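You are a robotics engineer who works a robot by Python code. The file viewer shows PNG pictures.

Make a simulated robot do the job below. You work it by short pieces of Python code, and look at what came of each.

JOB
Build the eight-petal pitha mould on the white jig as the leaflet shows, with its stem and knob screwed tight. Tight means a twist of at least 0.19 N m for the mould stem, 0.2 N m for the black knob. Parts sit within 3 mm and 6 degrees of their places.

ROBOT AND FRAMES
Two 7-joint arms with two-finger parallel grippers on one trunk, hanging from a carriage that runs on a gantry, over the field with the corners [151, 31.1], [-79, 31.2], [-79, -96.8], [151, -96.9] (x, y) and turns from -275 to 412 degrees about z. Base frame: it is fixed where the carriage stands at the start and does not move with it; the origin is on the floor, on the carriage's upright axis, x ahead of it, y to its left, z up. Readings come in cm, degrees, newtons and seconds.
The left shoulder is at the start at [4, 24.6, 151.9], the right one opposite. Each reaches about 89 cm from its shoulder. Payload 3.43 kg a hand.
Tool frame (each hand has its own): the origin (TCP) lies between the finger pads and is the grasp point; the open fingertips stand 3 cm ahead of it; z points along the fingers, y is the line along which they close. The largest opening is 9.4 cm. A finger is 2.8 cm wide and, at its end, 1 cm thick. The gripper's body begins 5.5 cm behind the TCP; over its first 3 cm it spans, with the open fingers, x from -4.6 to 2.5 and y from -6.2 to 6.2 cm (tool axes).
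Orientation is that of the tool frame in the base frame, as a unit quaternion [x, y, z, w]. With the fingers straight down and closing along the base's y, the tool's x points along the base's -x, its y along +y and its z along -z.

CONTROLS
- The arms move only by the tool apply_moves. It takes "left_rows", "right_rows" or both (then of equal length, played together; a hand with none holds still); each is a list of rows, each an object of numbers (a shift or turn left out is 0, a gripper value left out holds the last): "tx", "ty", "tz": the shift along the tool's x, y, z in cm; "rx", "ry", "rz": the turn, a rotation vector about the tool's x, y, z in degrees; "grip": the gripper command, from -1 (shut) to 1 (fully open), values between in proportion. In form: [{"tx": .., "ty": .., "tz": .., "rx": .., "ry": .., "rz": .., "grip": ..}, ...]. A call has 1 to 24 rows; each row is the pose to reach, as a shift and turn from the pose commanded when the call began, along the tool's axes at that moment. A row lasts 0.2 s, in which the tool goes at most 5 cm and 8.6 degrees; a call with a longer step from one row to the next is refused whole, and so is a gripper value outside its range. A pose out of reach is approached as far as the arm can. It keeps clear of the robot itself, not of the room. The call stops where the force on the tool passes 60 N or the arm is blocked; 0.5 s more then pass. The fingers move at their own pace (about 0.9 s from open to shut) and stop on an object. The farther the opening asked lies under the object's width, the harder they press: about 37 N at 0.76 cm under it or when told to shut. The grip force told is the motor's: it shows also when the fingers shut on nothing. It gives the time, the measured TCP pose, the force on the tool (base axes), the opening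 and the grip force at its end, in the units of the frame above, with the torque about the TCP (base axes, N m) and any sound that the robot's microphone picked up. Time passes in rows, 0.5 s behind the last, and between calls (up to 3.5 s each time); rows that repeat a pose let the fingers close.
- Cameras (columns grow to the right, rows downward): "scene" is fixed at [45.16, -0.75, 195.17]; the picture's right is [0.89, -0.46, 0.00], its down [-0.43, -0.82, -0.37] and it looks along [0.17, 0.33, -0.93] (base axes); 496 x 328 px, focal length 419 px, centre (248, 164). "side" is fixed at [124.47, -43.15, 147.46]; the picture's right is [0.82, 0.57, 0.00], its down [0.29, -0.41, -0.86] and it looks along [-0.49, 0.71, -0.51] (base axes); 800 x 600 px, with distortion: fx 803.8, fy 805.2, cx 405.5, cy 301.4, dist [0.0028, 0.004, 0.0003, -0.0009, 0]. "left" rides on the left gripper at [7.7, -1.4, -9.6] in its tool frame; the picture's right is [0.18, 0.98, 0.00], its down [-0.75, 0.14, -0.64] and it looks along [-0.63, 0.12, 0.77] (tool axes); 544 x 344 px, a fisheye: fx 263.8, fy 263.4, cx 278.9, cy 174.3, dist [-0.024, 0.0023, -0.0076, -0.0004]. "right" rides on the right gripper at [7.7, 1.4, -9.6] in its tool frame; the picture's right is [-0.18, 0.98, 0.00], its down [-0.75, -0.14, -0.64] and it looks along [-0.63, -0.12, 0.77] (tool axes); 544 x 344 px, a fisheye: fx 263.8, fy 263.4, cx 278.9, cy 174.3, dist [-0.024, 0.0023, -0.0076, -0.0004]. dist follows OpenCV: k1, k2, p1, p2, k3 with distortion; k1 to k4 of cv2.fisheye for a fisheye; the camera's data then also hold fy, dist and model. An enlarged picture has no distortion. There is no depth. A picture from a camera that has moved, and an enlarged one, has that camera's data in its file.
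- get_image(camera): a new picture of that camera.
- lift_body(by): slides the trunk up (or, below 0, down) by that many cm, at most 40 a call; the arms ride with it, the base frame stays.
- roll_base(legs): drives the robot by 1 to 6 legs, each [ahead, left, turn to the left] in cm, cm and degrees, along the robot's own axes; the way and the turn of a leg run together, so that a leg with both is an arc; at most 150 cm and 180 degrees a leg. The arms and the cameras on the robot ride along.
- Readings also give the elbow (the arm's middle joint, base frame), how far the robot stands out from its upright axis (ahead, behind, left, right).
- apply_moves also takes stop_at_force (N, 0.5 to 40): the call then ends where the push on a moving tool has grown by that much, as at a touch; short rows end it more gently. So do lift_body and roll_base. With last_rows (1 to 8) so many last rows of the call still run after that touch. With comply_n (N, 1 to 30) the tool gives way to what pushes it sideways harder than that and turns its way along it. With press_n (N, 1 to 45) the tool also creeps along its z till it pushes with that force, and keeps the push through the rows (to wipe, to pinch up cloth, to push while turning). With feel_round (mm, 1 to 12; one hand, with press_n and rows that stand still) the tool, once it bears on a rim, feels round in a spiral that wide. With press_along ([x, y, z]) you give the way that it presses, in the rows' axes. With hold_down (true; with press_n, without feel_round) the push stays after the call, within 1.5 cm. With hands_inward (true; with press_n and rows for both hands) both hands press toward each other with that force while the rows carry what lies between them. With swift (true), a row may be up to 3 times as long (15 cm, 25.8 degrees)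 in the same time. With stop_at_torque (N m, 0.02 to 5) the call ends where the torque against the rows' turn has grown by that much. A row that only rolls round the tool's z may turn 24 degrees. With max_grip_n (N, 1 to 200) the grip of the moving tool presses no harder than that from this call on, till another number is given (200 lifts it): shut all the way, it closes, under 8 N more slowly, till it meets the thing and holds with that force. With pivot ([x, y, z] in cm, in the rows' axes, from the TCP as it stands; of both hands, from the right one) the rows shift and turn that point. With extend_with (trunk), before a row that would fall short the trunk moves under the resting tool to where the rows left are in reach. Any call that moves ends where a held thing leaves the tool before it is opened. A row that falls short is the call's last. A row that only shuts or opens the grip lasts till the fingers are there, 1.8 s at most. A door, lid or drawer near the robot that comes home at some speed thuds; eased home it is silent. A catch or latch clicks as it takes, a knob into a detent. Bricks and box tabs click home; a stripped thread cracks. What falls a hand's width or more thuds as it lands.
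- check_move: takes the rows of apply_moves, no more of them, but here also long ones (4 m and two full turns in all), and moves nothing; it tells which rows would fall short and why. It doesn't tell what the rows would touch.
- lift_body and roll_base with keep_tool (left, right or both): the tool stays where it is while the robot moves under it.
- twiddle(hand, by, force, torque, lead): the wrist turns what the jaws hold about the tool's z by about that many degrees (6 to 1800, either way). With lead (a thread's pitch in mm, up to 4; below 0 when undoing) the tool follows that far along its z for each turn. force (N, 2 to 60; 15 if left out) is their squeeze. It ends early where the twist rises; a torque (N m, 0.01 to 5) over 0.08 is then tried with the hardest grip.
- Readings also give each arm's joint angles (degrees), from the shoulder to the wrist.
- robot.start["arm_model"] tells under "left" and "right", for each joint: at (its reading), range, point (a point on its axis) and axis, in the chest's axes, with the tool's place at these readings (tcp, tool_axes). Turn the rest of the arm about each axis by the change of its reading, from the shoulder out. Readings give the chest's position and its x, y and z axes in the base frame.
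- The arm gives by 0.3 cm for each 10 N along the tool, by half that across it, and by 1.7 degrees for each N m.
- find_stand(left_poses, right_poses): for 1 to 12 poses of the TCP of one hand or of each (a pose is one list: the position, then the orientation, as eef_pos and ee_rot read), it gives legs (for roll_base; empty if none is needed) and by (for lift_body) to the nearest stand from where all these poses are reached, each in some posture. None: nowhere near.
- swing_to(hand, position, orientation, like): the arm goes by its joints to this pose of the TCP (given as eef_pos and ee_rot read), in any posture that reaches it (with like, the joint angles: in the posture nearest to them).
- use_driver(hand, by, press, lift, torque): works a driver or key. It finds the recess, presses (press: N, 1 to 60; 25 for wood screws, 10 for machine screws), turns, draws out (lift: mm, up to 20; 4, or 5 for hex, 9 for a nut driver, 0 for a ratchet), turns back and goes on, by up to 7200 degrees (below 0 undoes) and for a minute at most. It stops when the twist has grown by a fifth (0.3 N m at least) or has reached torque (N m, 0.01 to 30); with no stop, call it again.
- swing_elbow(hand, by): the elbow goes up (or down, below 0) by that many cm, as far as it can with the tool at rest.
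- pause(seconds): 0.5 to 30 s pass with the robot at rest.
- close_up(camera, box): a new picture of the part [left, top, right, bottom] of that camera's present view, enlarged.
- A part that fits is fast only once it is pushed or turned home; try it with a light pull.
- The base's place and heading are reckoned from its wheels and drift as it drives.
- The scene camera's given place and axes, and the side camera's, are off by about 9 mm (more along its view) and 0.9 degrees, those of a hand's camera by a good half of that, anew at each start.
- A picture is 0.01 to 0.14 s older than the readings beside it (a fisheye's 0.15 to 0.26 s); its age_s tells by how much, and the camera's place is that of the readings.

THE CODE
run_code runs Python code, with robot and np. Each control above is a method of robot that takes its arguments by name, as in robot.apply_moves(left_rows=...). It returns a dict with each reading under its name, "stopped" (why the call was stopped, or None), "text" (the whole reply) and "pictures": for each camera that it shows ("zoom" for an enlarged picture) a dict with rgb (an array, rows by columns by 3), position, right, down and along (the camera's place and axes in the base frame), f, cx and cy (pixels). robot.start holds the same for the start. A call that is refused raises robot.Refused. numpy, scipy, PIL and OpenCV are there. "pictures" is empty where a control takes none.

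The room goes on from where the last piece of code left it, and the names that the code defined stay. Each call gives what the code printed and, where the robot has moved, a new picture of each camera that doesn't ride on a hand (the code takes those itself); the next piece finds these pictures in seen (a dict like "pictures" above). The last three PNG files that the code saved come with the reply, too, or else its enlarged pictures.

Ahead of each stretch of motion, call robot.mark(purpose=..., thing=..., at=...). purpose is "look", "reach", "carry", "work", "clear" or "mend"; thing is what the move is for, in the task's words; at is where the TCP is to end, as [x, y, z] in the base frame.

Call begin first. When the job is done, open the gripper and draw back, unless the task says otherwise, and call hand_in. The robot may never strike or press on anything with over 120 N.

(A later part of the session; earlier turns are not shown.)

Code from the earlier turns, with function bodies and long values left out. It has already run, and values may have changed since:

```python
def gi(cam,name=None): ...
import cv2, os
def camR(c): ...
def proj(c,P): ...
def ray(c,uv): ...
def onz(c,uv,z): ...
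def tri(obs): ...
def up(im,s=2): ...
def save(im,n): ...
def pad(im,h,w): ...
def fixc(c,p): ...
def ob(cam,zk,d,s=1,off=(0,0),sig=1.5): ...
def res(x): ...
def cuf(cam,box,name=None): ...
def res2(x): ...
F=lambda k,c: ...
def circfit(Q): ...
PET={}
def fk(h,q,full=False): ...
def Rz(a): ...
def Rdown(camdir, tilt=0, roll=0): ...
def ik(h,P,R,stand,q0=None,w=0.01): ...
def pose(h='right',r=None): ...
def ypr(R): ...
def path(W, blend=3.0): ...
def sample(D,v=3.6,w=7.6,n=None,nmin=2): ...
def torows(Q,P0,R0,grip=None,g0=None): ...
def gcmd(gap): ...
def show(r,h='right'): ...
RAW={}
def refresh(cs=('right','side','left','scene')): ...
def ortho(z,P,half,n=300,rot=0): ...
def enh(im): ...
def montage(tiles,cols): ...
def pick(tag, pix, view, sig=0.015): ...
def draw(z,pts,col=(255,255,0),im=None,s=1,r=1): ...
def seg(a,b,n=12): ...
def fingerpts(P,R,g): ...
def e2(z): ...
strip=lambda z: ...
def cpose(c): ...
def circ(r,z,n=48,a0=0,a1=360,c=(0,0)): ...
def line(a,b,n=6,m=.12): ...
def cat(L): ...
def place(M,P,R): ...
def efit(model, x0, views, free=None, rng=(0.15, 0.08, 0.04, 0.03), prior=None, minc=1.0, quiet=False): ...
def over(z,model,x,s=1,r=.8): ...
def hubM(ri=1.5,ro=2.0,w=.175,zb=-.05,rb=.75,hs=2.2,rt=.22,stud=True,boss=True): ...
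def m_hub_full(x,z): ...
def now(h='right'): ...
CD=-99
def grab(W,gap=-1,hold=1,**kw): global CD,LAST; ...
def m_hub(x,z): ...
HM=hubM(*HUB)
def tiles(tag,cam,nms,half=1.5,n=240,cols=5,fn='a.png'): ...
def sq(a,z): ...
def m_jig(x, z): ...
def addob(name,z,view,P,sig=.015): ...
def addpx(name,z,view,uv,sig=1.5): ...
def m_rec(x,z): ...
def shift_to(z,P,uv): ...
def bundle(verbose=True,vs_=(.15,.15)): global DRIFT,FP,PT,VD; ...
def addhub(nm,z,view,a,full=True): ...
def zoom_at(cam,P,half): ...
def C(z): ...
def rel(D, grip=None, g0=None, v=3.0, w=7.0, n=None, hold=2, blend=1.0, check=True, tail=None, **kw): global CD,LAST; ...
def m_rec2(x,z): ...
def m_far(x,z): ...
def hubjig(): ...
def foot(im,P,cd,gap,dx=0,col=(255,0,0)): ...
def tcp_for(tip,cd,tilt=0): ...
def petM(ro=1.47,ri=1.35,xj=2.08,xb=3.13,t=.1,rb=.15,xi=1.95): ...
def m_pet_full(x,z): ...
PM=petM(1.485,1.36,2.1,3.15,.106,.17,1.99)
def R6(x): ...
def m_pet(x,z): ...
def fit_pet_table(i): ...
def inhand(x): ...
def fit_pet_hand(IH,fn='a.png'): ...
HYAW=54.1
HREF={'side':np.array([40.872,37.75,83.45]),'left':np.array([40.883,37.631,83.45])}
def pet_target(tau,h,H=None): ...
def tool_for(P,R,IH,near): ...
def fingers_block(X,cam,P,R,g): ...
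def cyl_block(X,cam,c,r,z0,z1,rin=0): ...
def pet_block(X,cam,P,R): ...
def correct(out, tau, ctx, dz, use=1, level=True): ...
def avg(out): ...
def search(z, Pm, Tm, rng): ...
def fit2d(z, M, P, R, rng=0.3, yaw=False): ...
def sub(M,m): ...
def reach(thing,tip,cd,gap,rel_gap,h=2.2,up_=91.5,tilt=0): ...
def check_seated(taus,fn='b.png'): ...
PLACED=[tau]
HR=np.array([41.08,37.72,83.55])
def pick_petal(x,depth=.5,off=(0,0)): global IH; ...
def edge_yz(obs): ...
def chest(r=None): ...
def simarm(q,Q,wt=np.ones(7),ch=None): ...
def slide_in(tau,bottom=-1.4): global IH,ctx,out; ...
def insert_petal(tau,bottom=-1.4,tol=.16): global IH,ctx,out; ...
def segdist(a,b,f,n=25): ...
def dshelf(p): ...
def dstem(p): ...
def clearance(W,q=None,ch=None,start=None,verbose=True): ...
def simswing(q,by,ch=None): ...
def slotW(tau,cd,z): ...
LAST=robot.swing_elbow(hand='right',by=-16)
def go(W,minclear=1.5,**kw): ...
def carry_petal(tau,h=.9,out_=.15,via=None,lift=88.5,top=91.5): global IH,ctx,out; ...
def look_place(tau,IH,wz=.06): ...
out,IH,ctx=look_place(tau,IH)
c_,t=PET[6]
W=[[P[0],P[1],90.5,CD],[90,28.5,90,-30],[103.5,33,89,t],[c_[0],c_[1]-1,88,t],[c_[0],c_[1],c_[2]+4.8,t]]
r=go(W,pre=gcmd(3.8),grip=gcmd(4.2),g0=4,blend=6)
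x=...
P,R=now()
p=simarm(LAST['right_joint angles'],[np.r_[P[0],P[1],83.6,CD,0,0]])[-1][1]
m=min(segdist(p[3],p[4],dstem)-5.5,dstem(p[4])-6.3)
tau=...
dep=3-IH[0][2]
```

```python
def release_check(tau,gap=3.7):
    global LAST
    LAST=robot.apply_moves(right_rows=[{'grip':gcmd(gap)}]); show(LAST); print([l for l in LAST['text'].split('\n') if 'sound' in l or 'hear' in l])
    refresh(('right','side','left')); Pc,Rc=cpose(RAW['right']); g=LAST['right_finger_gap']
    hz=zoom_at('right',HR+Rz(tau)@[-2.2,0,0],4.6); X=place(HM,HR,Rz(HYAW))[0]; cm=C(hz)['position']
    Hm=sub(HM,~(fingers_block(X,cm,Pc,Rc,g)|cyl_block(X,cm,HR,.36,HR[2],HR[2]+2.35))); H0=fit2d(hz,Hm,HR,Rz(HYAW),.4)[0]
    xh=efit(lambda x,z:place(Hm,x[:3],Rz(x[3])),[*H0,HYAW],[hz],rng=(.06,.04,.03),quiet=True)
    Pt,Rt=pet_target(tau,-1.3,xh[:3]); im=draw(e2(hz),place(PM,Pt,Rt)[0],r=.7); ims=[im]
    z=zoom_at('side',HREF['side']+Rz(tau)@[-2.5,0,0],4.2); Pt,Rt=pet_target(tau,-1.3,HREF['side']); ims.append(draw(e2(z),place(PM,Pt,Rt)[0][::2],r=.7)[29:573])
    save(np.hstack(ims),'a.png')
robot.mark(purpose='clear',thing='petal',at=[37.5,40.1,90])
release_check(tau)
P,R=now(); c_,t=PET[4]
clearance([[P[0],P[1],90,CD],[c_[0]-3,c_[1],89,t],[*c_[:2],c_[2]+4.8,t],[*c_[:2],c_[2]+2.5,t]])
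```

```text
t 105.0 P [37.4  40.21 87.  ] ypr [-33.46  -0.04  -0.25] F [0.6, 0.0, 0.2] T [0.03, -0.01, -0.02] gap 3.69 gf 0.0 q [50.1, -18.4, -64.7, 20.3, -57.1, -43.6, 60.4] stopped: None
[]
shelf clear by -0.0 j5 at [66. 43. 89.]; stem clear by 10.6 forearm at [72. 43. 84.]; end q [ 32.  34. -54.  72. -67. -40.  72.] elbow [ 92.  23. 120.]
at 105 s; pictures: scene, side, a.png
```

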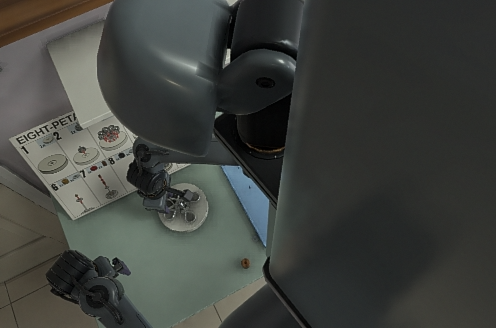

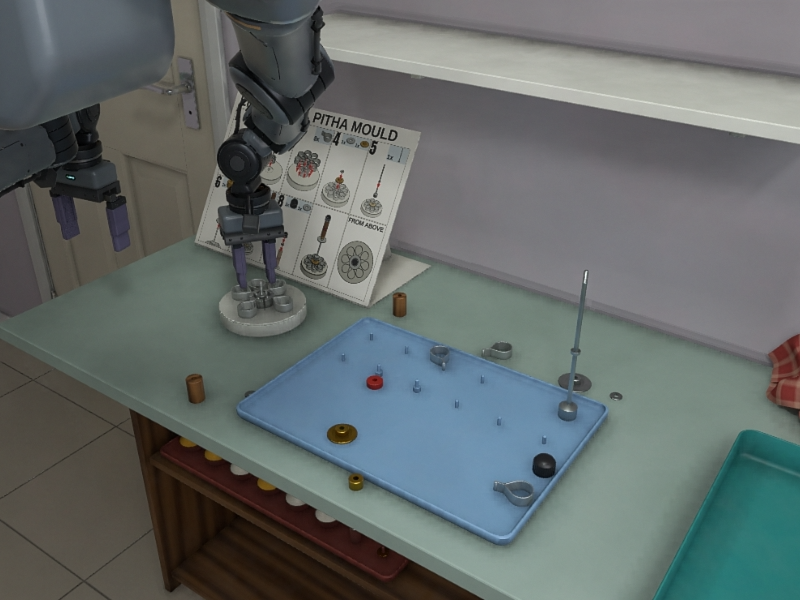

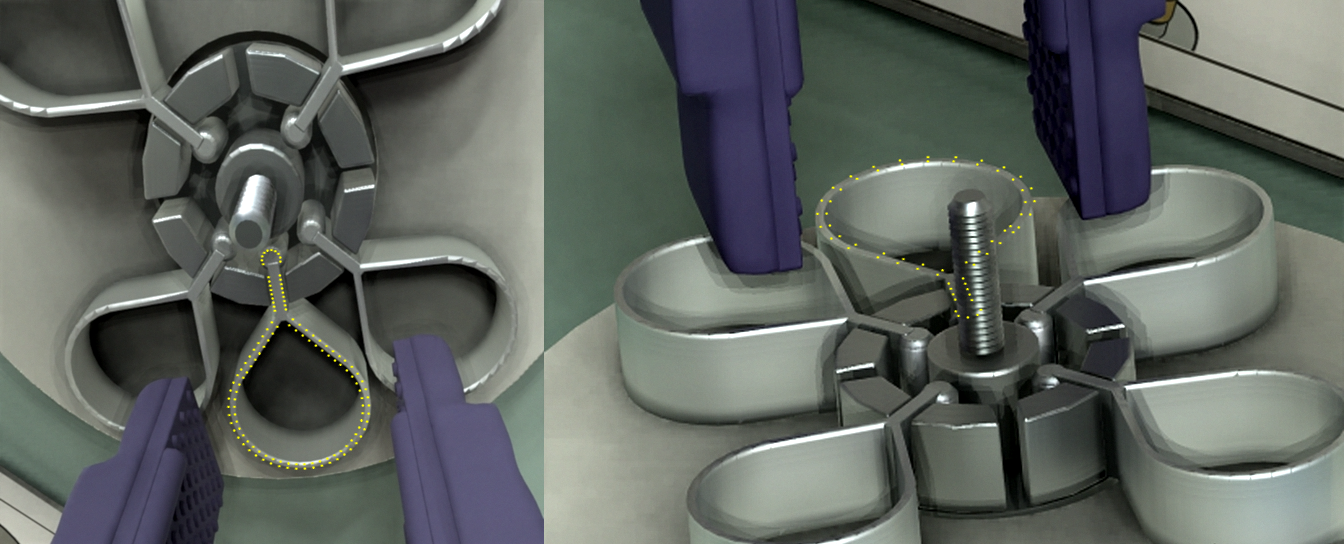

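```python
PLACED.append(tau)
robot.mark(purpose='reach',thing='petal',at=[float(c_[0]),float(c_[1]),84.2])
W=[[P[0]+.5,P[1]-.5,90.3,CD],[50,36,90,CD-4],[70,37.5,87.3,t],[c_[0],c_[1],c_[2]+4.6,t]]
q=clearance(W); print([(b,simswing(q,b).round(0)) for b in(-4,-6,-8,-9)])
r=go(W,grip=gcmd(4.1),g0=3,blend=5)
```

```text
shelf clear by 0.9 j5 at [40. 39. 90.]; stem clear by 11.4 forearm at [72. 43. 86.]; end q [ 31.  35. -52.  76. -71. -41.  76.] elbow [ 92.  23. 120.]
[(-4, array([ 21.,  27., -29.,  74., -76., -56.,  64.])), (-6, array([ 16.,  21., -16.,  74., -77., -65.,  56.])), (-8, array([ 11.,  12.,  -2.,  75., -73., -77.,  41.])), (-9, array([  8.,   7.,   5.,  78., -63., -83.,  25.]))]
forecast clear [ 0.9 11.4] q [ 31.  35. -52.  76. -71. -41.  76.]
NOT MOVED
at 105 s; pictures: none, as the robot has not moved
```

```python
W=[[P[0],P[1]-.4,88.2,CD],[37.9,37,89.9,CD],[47,34,89.9,CD-4],[70,37.5,87.3,t],[c_[0],c_[1],c_[2]+4.6,t]]
q=clearance(W)
r=go(W,grip=gcmd(4.1),g0=3,blend=5)
if r:
    print([(b,simswing(LAST['right_joint angles'],b).round(0)) for b in(-4,-6,-8,-9)])
    x=fit_pet_table(4); check_seated(PLACED)
```

```text
shelf clear by 2.4 j5 at [38. 39. 89.]; stem clear by 11.4 forearm at [72. 43. 86.]; end q [ 31.  35. -52.  76. -72. -41.  76.] elbow [ 92.  23. 120.]
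forecast clear [ 2.4 11.4] q [ 31.  35. -52.  76. -72. -41.  76.]
t 108.5 P [72.05 42.98 86.51] ypr [-47.54  -0.2    0.16] F [-0.8, -0.9, -0.4] T [-0.01, 0.02, 0.02] gap 4.11 gf 0.0 q [43.5, 39.1, -73.8, 77.3, -64.9, -29.7, 84.4] stopped: None
elbow [93.17, 26.42, 124.08] ["right joints allow a turn about the tool's z of: [270.0, -290.0]"]
[(-4, array([ 31.,  35., -51.,  75., -71., -42.,  75.])), (-6, array([ 26.,  32., -40.,  75., -74., -48.,  69.])), (-8, array([ 21.,  27., -28.,  74., -76., -56.,  63.])), (-9, array([ 18.,  24., -22.,  74., -77., -61.,  59.]))]
fit [ 71.952  42.896  81.637 -46.855] sd [0.004 0.007 0.017 0.08 ] n [124] med 0.29 inl 0.99
at 109 s; pictures: scene, side, a.png, b.png
```

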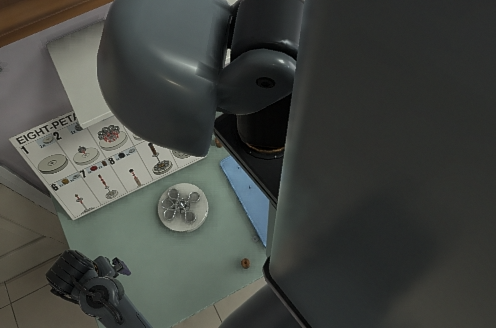

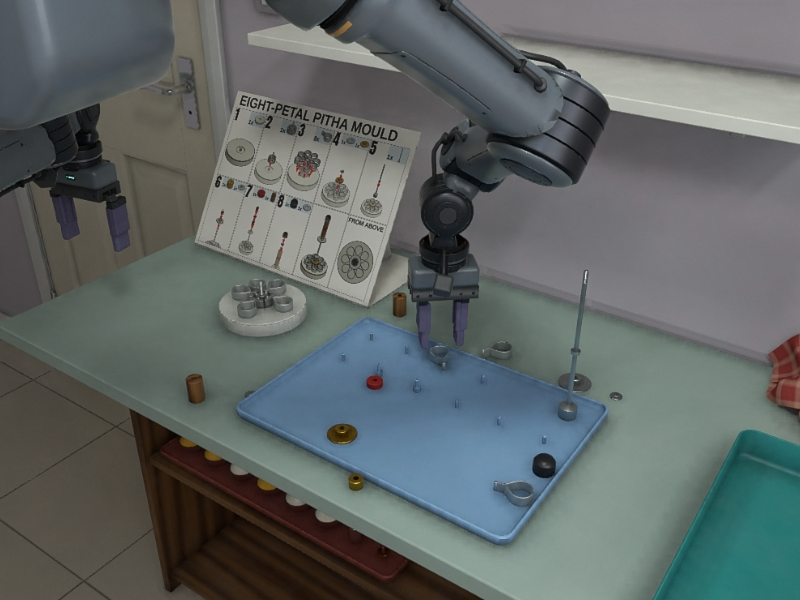

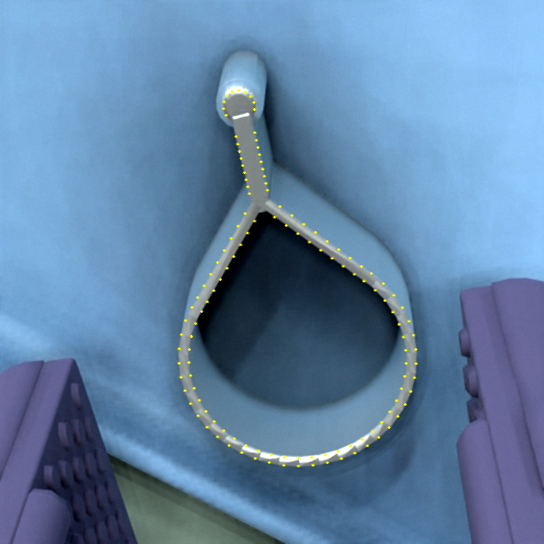

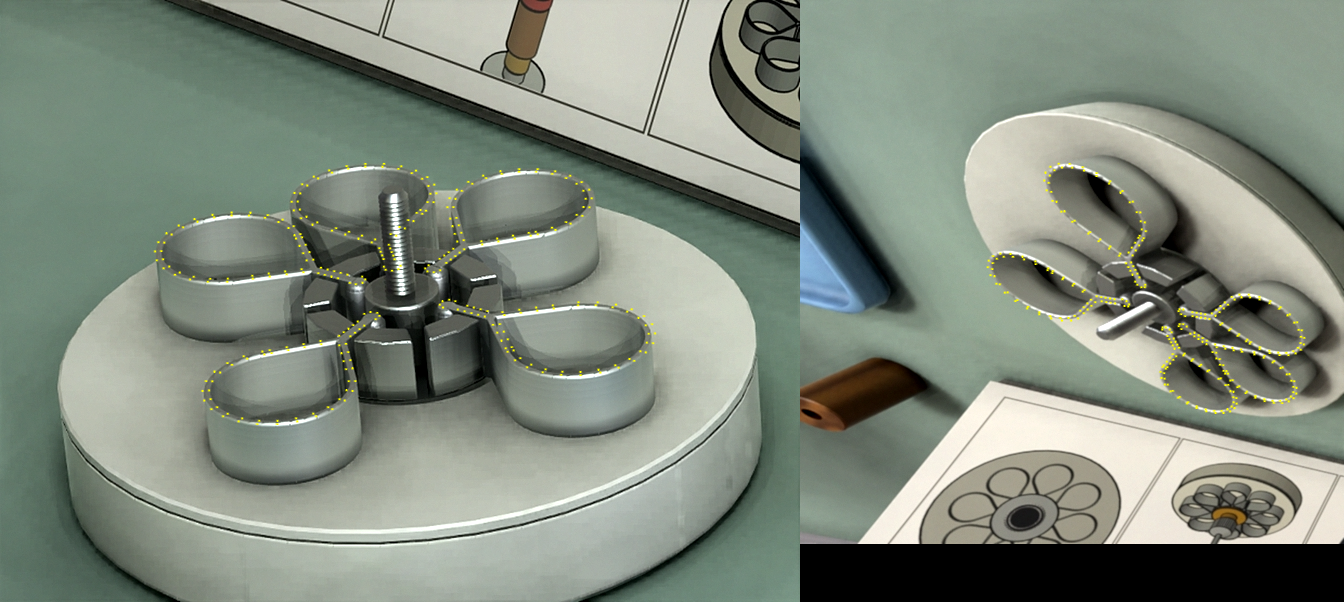

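```python
LAST=robot.swing_elbow(hand='right',by=-11); show(LAST); print(LAST['right_elbow'])
x=fit_pet_table(4)
y=pick_petal(x,.45)
if 2.7<LAST['right_finger_gap']<3.05:
    tau=HYAW; carry_petal(tau,h=1.0,via=[[55,38,90,10]])
```

```text
t 110.5 P [71.94 42.94 86.5 ] ypr [-47.54  -0.2    0.16] F [-0.6, 0.0, -0.3] T [0.02, -0.03, 0.01] gap 4.11 gf 0.0 q [15.5, 19.9, -14.1, 73.7, -77.5, -66.9, 53.9] stopped: None
[86.69, 16.48, 113.81]
fit [ 72.121  43.058  81.899 -46.874] sd [0.004 0.007 0.016 0.082] n [127] med 0.27 inl 0.96
t 112.5 P [72.   42.99 84.46] ypr [-47.54  -0.2    0.16] F [-0.1, -1.0, -0.5] T [0.02, -0.02, 0.01] gap 2.95 gf 12.0 q [15.3, 20.9, -17.4, 71.5, -69.8, -64.3, 48.7] stopped: None
["right joints allow a turn about the tool's z of: [260.0, -290.0]"]
fit [ 72.045  42.976  81.772 -47.254] sd [0.004 0.01  0.019 0.099] n [115] med 0.3 inl 0.97
in hand [ 0.078 -0.01   2.586] score 2.57
to [38.463 34.085 88.536 53.805  0.     0.   ]
forecast clear [1.7 9. ] q [ 46.  -8. -73.  49. -72. -46.  -1.]
t 116.9 P [38.42 33.99 88.33] ypr [53.75  0.21  0.15] F [0.4, -0.6, 0.0] T [-0.01, -0.03, 0.02] gap 2.93 gf 17.6 q [56.1, -9.4, -94.8, 50.7, -68.4, -26.3, 13.4] stopped: None
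elbow [64.47, 28.68, 125.11] ["right joints allow a turn about the tool's z of: [210.0, -220.0]"]
fit [41.272 37.652 83.588 54.22 ] sd [0.004 0.002 0.017 0.087] n [182] med 0.49 inl 0.91
  side hub shift [-0.004  0.006  0.013] petal vs hand camera [ 0.052  0.003 -0.067] n 40 score 1.64
  left hub shift [-0.019  0.024  0.003] petal vs hand camera [-0.016  0.006 -0.01 ] n 112 score 1.65
hand bead err (inward,lateral,height) [-0.186 -0.013  0.862] yaw err -0.42 pitch/roll [-0.6  -0.02]
all bead err (inward,lateral,height) [-0.187 -0.013  0.831] yaw err -0.42 pitch/roll [-0.6  -0.02]
hub seen [41.272 37.652 83.588 54.22 ] IH [ 0.067 -0.004  2.581] turned in hand -0.5
at 117 s; pictures: scene, side, c.png, a.png
```

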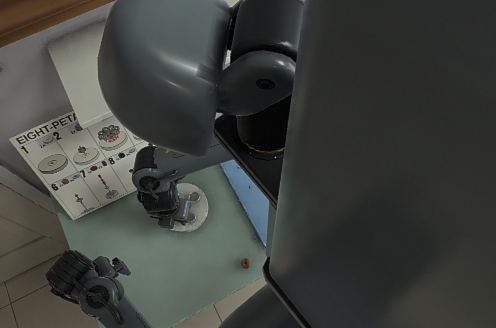

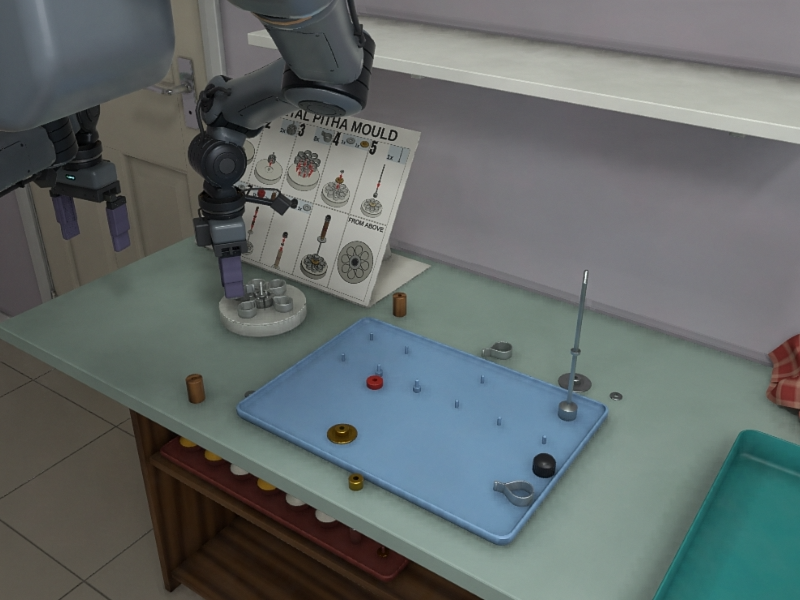

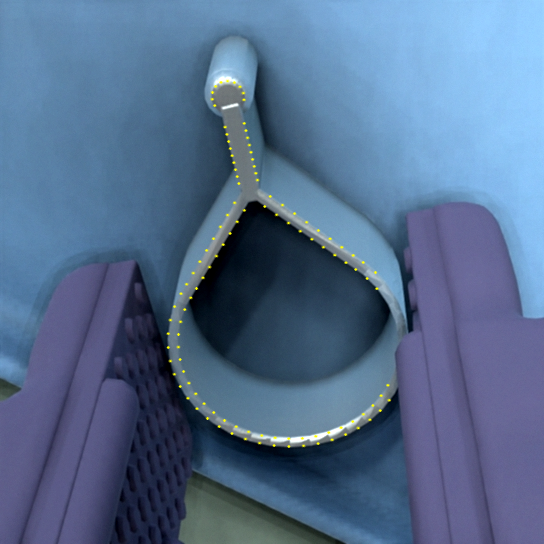

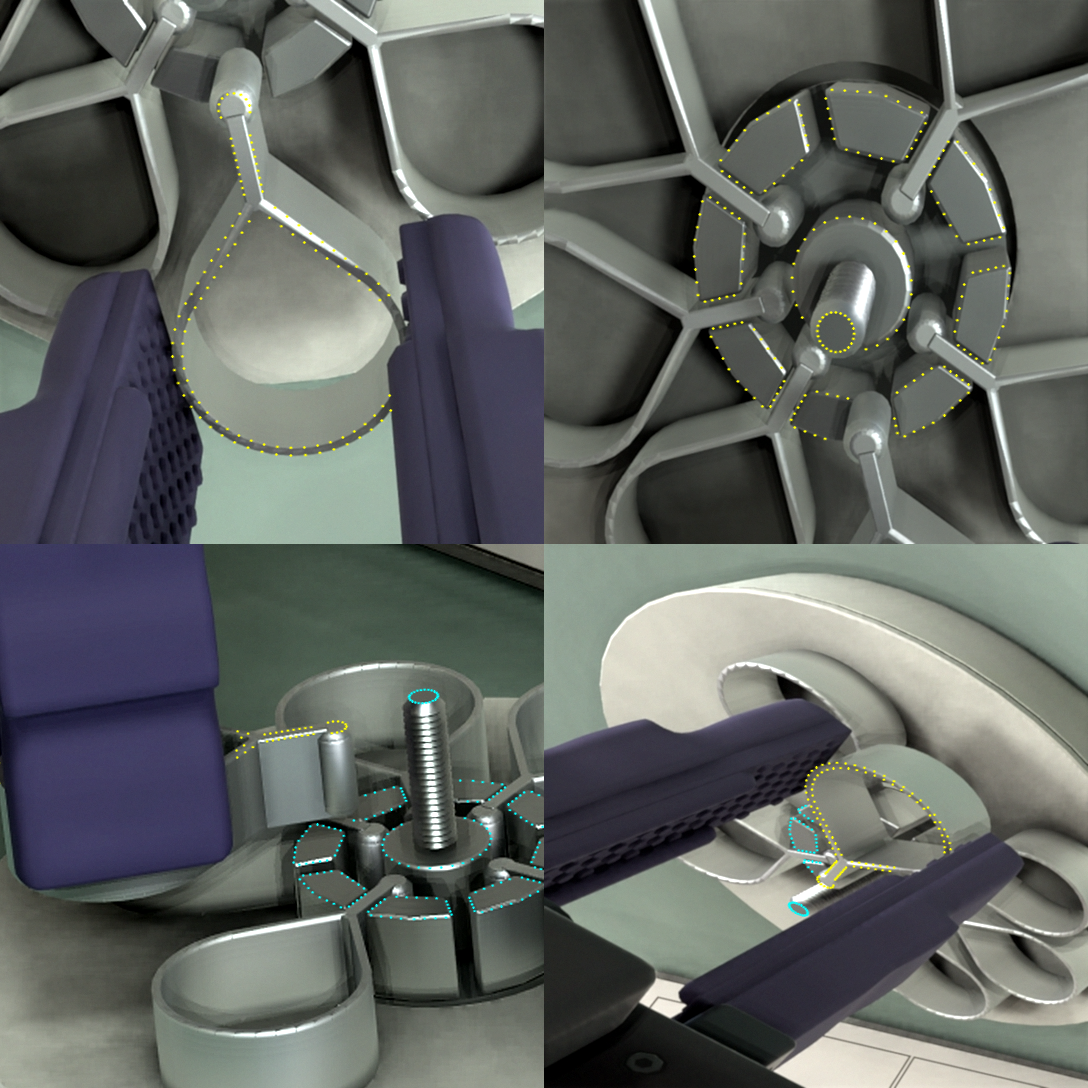

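```python
dep=3-IH[0][2]
ok=insert_petal(tau,bottom=.22+dep-1.4)
os.replace('a.png','b.png')
if ok and out[1][0][2]<-.55 and abs(out[1][0][1])<.1:
    P,R=now(); robot.mark(purpose='clear',thing='petal',at=[float(P[0]),float(P[1]),90]); release_check(tau)
```

```text
t 117.8 P [38.56 34.09 87.9 ] ypr [54.36  0.26 -0.  ] F [-1.0, -0.5, -0.9] T [-0.03, 0.0, 0.0] gap 2.93 gf 17.7 q [55.9, -9.4, -95.2, 49.9, -67.5, -26.0, 12.1] stopped: None
["right joints allow a turn about the tool's z of: [220.0, -220.0]"]
fit [41.093 37.703 83.563 54.156] sd [0.004 0.002 0.016 0.084] n [176] med 0.46 inl 0.97
  side hub shift [-0.006  0.003  0.012] petal vs hand camera [ 0.092  0.029 -0.089] n 39 score 1.7
  left hub shift [-0.025  0.026 -0.002] petal vs hand camera [-0.018  0.005 -0.013] n 112 score 1.79
hand bead err (inward,lateral,height) [ 0.016 -0.136  0.395] yaw err 0.05 pitch/roll [-0.5  -0.05]
all bead err (inward,lateral,height) [ 0.024 -0.138  0.358] yaw err 0.05 pitch/roll [-0.5  -0.05]
hub seen [41.093 37.703 83.563 54.156] IH [ 0.067 -0.007  2.581] turned in hand -0.45
t 119.8 P [38.54 34.18 86.93] ypr [54.36  0.2  -0.1 ] F [-0.2, -1.6, 1.8] T [-0.03, -0.01, 0.0] gap 2.93 gf 18.0 q [55.1, -10.5, -96.0, 46.9, -65.9, -25.3, 10.3] stopped: None
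["right joints allow a turn about the tool's z of: [220.0, -220.0]"]
fit [41.084 37.729 83.653 54.08 ] sd [0.005 0.003 0.016 0.079] n [175] med 0.46 inl 0.94
  side hub shift [-0.004  0.008  0.015] petal vs hand camera [ 0.023  0.006 -0.024] n 39 score 2.31
  left hub shift [-0.018  0.029  0.008] petal vs hand camera [-0.009  0.001 -0.008] n 112 score 2.33
hand bead err (inward,lateral,height) [ 0.019 -0.05  -0.729] yaw err 0.28 pitch/roll [-0.49 -0.12]
all bead err (inward,lateral,height) [ 0.019 -0.049 -0.742] yaw err 0.28 pitch/roll [-0.49 -0.12]
hub seen [41.084 37.729 83.653 54.08 ] IH [ 0.07  -0.001  2.583] turned in hand -0.17
t 120.6 P [38.54 34.2  86.93] ypr [54.36  0.2  -0.1 ] F [-0.8, -0.3, 0.7] T [-0.01, 0.03, -0.03] gap 3.73 gf 0.0 q [55.1, -10.5, -96.0, 46.9, -65.9, -25.3, 10.3] stopped: None
[]
at 121 s; pictures: scene, side, b.png, a.png
```

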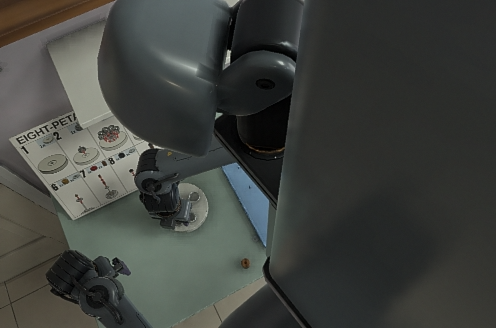

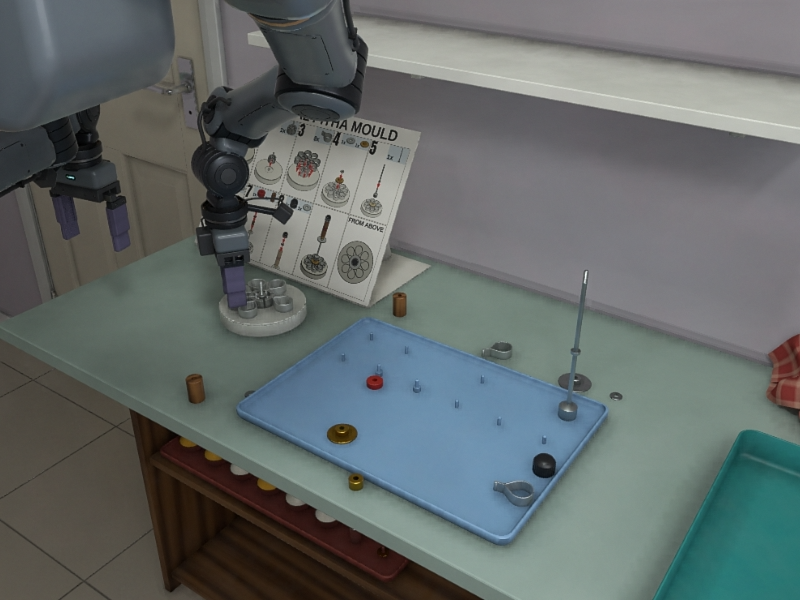

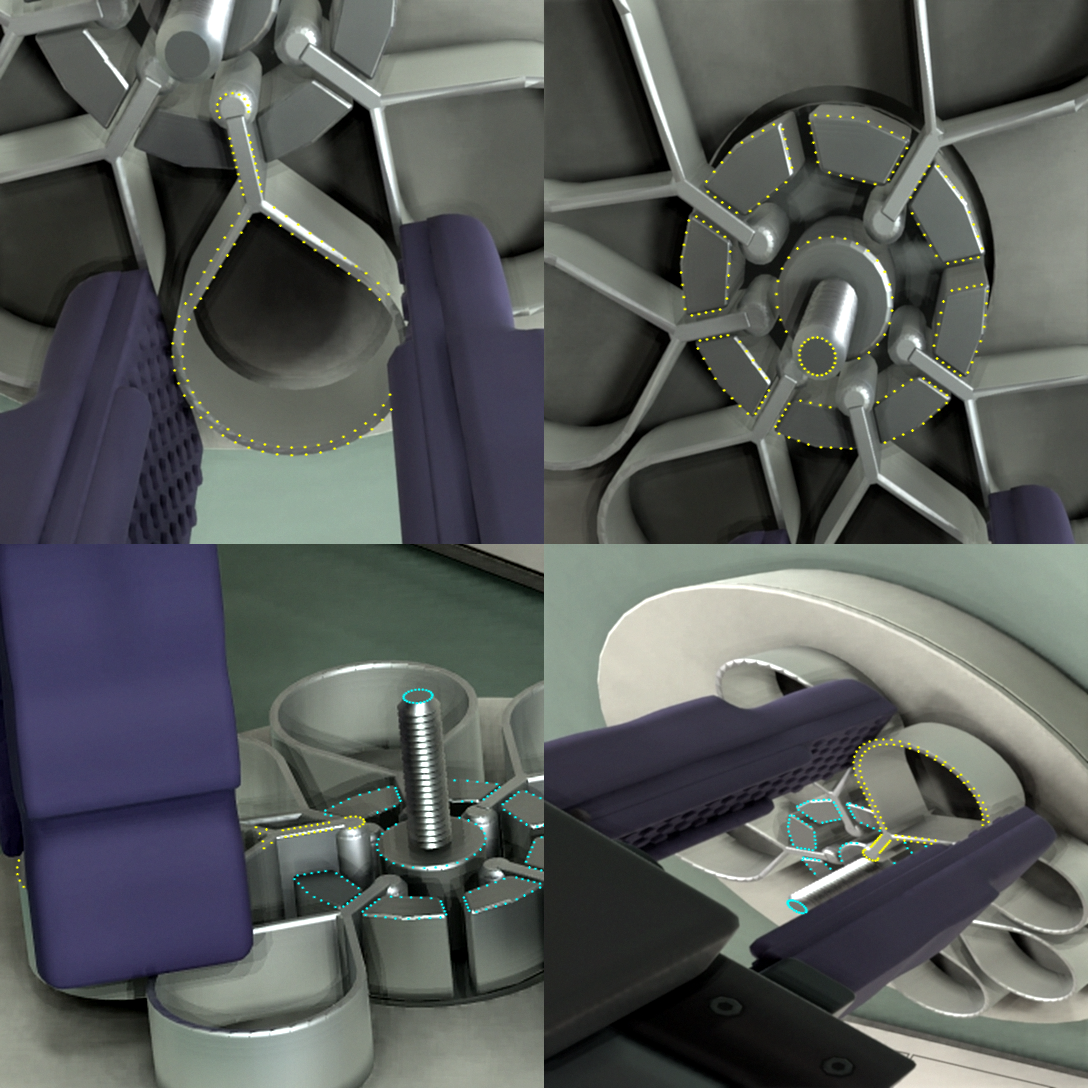

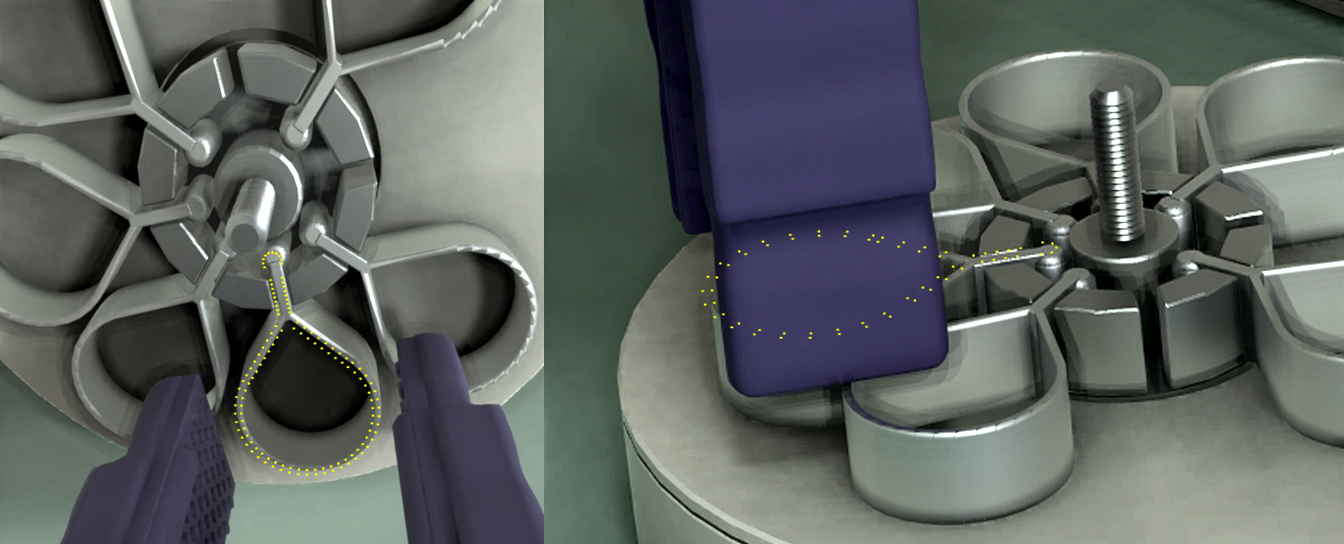

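```python
PLACED.append(tau)
P,R=now()
go([[P[0]+.5,P[1]-.3,90,CD]],hold=0)
q=LAST['right_joint angles']; c_,t=PET[3]; P,R=now()
for by in(-11,-12,-13):
    q1=simswing(q,by); print(by,q1.round(0))
    e=[*c_[:2],c_[2]+2.6,49,0,0]
    q2=clearance([[52,36,89.5,52],[74,43,87,49],[*c_[:2],c_[2]+4.6,49],e],q=q1)
    q3=clearance([[*e[:2],86.5,49],[72,43,88,50],[50,41,90,54],slotW(-126,54,89.5),slotW(-126,54,87)],q=q2,start=np.array(e))
```

```text
forecast clear [ 5.3 30.5] q [ 57.  -7. -94.  56. -71. -27.  15.]
t 121.6 P [38.93 33.82 89.93] ypr [54.26 -0.15 -0.05] F [-0.5, 0.2, -0.6] T [0.01, 0.01, -0.01] gap 3.73 gf 0.1 q [57.0, -7.0, -93.4, 55.5, -70.8, -26.9, 15.3] stopped: None
elbow [65.98, 29.48, 125.64] ["right joints allow a turn about the tool's z of: [210.0, -220.0]"]
-11 [ 23. -11. -36.  62. -57. -84. -40.]
shelf clear by 5.8 j5 at [78. 49. 86.]; stem clear by 4.4 forearm at [79. 50. 84.]; end q [ 23.  20.  -8.  54. -58. -64. -73.] elbow [ 86.  21. 116.]
shelf clear by 5.1 j5 at [77. 49. 87.]; stem clear by 4.4 forearm at [79. 50. 84.]; end q [ 30.  -7. -35.  51. -50. -74. -50.] elbow [ 69.  21. 116.]
-12 [ 19. -11. -35.  66. -42. -87. -55.]
shelf clear by 7.1 j5 at [78. 50. 86.]; stem clear by 4.1 j5 at [79. 50. 84.]; end q [ 20.  16.   1.  57. -50. -71. -86.] elbow [ 85.  19. 114.]
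shelf clear by 6.5 j5 at [78. 49. 87.]; stem clear by 4.1 j5 at [79. 50. 84.]; end q [ 26.  -8. -31.  55. -40. -79. -63.] elbow [ 69.  19. 115.]
-13 [ 14. -12. -40.  71.   1. -89. -93.]
shelf clear by 8.7 j6 at [76. 45. 87.]; stem clear by 7.0 j5 at [79. 50. 84.]; end q [  15.    5.   11.   65.  -14.  -80. -126.] elbow [ 80.  15. 112.]
shelf clear by 7.3 j6 at [51. 41. 90.]; stem clear by 7.0 j5 at [79. 50. 84.]; end q [  19.  -11.  -30.   61.   -2.  -83. -100.] elbow [ 68.  15. 114.]
at 122 s; pictures: scene, side
```

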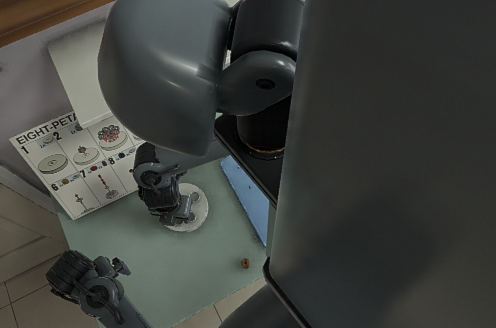

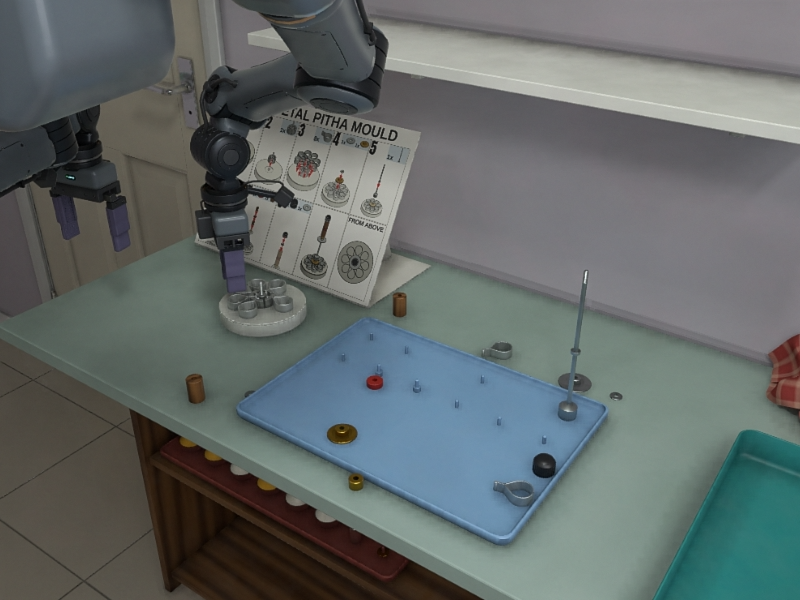

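```python
robot.mark(purpose='reach',thing='petal',at=[float(c_[0]),float(c_[1]),83.6])
LAST=robot.swing_elbow(hand='right',by=-12); show(LAST); print(LAST['right_elbow'])
r=go([[52,36,89.7,52],[74,43,87,49],[*c_[:2],c_[2]+4.7,49]],grip=gcmd(4.1),blend=6,minclear=3)
if r: x=fit_pet_table(3); check_seated(PLACED)
```

```text
t 123.6 P [38.95 33.98 89.79] ypr [54.26 -0.31 -0.1 ] F [0.9, -0.5, -0.6] T [-0.01, 0.0, 0.01] gap 3.73 gf 0.0 q [24.3, -11.0, -36.9, 60.1, -58.9, -82.5, -37.1] stopped: None
[66.95, 17.39, 114.91]
forecast clear [5.3 5.2] q [ 23.  21.  -7.  58. -65. -66. -66.]
t 127.1 P [78.79 50.1  85.83] ypr [49.03 -0.06  0.15] F [0.6, 0.1, -0.1] T [-0.03, 0.0, 0.0] gap 4.16 gf 0.0 q [20.2, 16.8, 1.1, 59.7, -60.1, -72.1, -76.4] stopped: None
elbow [85.29, 19.04, 114.27] ["right joints allow a turn about the tool's z of: [360.0, -180.0]"]
fit [  78.884   50.219   81.182 -131.637] sd [0.007 0.005 0.017 0.095] n [122] med 0.38 inl 0.95
at 127 s; pictures: scene, side, a.png, b.png
```

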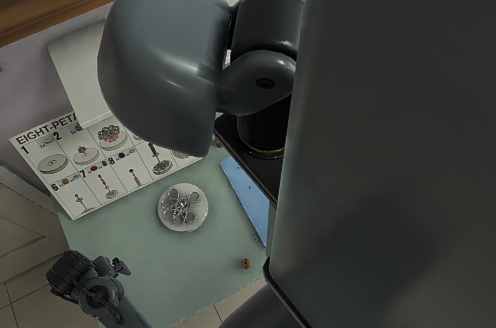

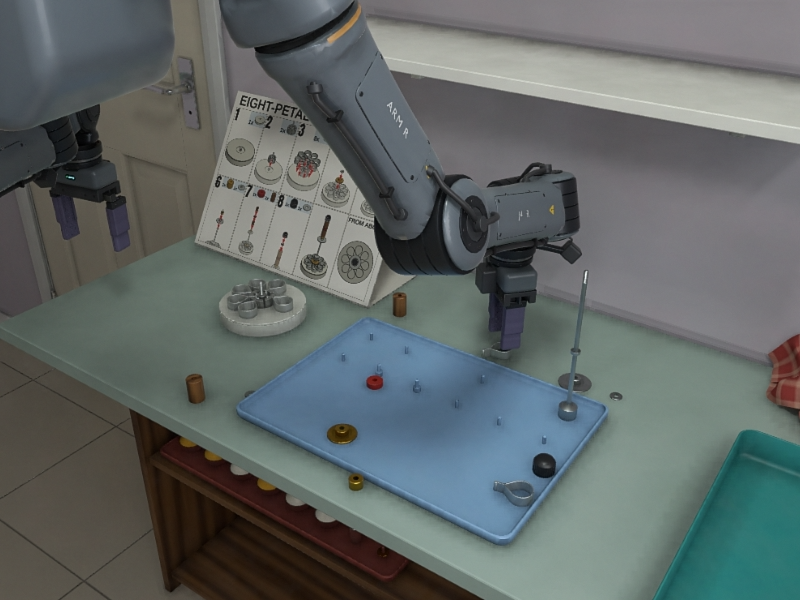

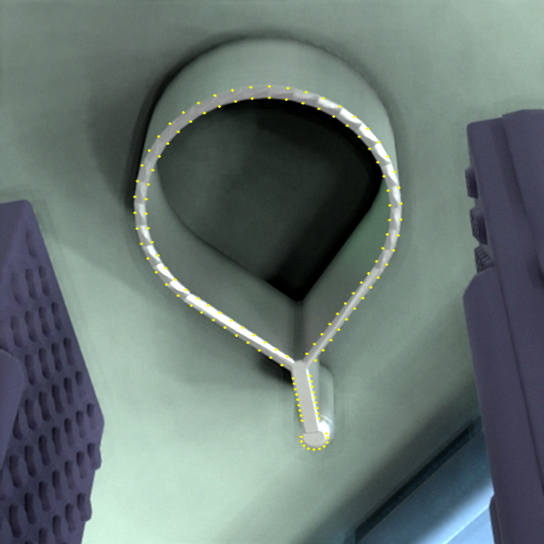

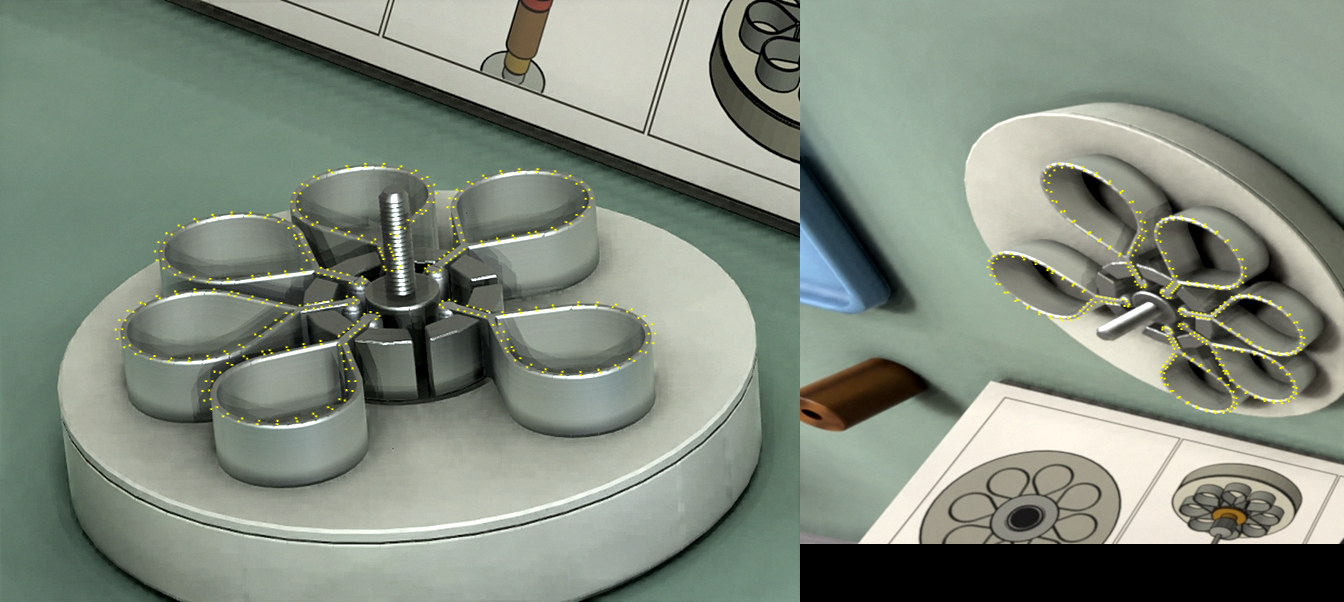

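```python
def measure_petals(taus):
    RAW['side']=gi('side'); res_={}; zA=zoom_at('side',HREF['side'],6.2); im=e2(zA)['rgb'].copy()
    for t in taus:
        P,R=pet_target(t,-1.33,HREF['side']); z=zoom_at('side',P+R@[.9,0,0],3.); X=place(PM,P,R)[0]
        Pm=sub(PM,~cyl_block(X,C(z)['position'],HREF['side'],.36,83.4,85.9)); mod=lambda x,z_:place(Pm,x[:3],Rz(x[3]))
        best=None
        for dy in(-3,-1.5,0,1.5,3):
            R1=Rz(dy)@R; P1=P+R@[2.6,0,0]-R1@[2.6,0,0]; Pm_,Tm_=place(Pm,P1,R1); sh,sc=search(z,Pm_,Tm_,.1)
            if best is None or sc>best[0]: best=(sc,P1,R1,dy)
        P1=fit2d(z,Pm,best[1],best[2],.1)[0]; c=C(z); P1=onz(c,proj(c,P1)[0],P[2])
        x=efit(mod,[*P1,t+best[3]],[z],free=[0,1,3],rng=(.04,.03),quiet=True); e=R.T@(x[:3]-P)
        print('slot',round(t),'ring off (inward, lateral)',e[:2].round(2),'yaw',round(x[3]-t,1),'score',round(best[0],2)); res_[t]=x; im=draw(zA,mod(x,0)[0][::2],im=im,r=.6)
    save(im,'b.png'); return res_
MP=measure_petals(PLACED)
y=pick_petal(x,.45)
if 2.7<LAST['right_finger_gap']<3.05:
    tau=HYAW+180; carry_petal(tau,h=1.0,lift=86.8,via=[[72,43,88.3,50]],top=90.8)
```

```text
slot -81 ring off (inward, lateral) [0.   0.11] yaw -2.1 score 2.45
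slot 9 ring off (inward, lateral) [ 0.11 -0.  ] yaw 0.7 score 2.64
slot 99 ring off (inward, lateral) [ 0.04 -0.16] yaw 3.2 score 2.5
slot 189 ring off (inward, lateral) [-0.   0.1] yaw -1.6 score 2.93
slot -36 ring off (inward, lateral) [-0.02 -0.04] yaw 0.5 score 1.74
slot 54 ring off (inward, lateral) [ 0.09 -0.11] yaw 1.4 score 2.54
t 129.2 P [78.67 50.31 83.77] ypr [49.03 -0.06  0.15] F [-0.3, 1.4, 0.4] T [-0.01, -0.04, -0.03] gap 2.93 gf 17.5 q [21.0, 17.9, -3.4, 55.7, -54.4, -67.8, -79.3] stopped: None
["right joints allow a turn about the tool's z of: [360.0, -180.0]"]
fit [  78.781   50.267   81.08  -131.232] sd [0.01  0.005 0.017 0.102] n [104] med 0.36 inl 0.95
in hand [-0.052 -0.001  2.524] score 2.53
to [43.699 41.325 88.474 54.375  0.     0.   ]
forecast clear [5.3 4.3] q [ 27.  -8. -31.  56. -48. -80. -56.]
t 132.7 P [43.64 41.28 88.61] ypr [54.26 -0.25  0.26] F [-0.1, 0.5, 0.6] T [-0.01, 0.0, -0.01] gap 2.92 gf 17.6 q [26.4, -7.7, -29.8, 56.9, -46.2, -80.4, -57.8] stopped: None
elbow [68.98, 19.17, 115.43] ["right joints allow a turn about the tool's z of: [60.0, -210.0]"]
fit [40.959 37.612 83.514 53.664] sd [0.017 0.017 0.026 0.183] n [109] med 0.47 inl 0.81
  side hub shift [-0.002  0.006  0.01 ] petal vs hand camera [-0.01  -0.043 -0.044] n 56 score 2.3
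  left hub shift [-0.014  0.023  0.008] petal vs hand camera [-0.013 -0.004 -0.021] n 124 score 1.61
hand bead err (inward,lateral,height) [-0.198  0.085  1.179] yaw err -0.09 pitch/roll [-0.31 -0.04]
all bead err (inward,lateral,height) [-0.176  0.081  1.147] yaw err -0.09 pitch/roll [-0.31 -0.04]
hub seen [40.959 37.612 83.514 53.664] IH [-0.055 -0.004  2.522] turned in hand 0.08
at 133 s; pictures: scene, side, b.png, c.png, a.png
```

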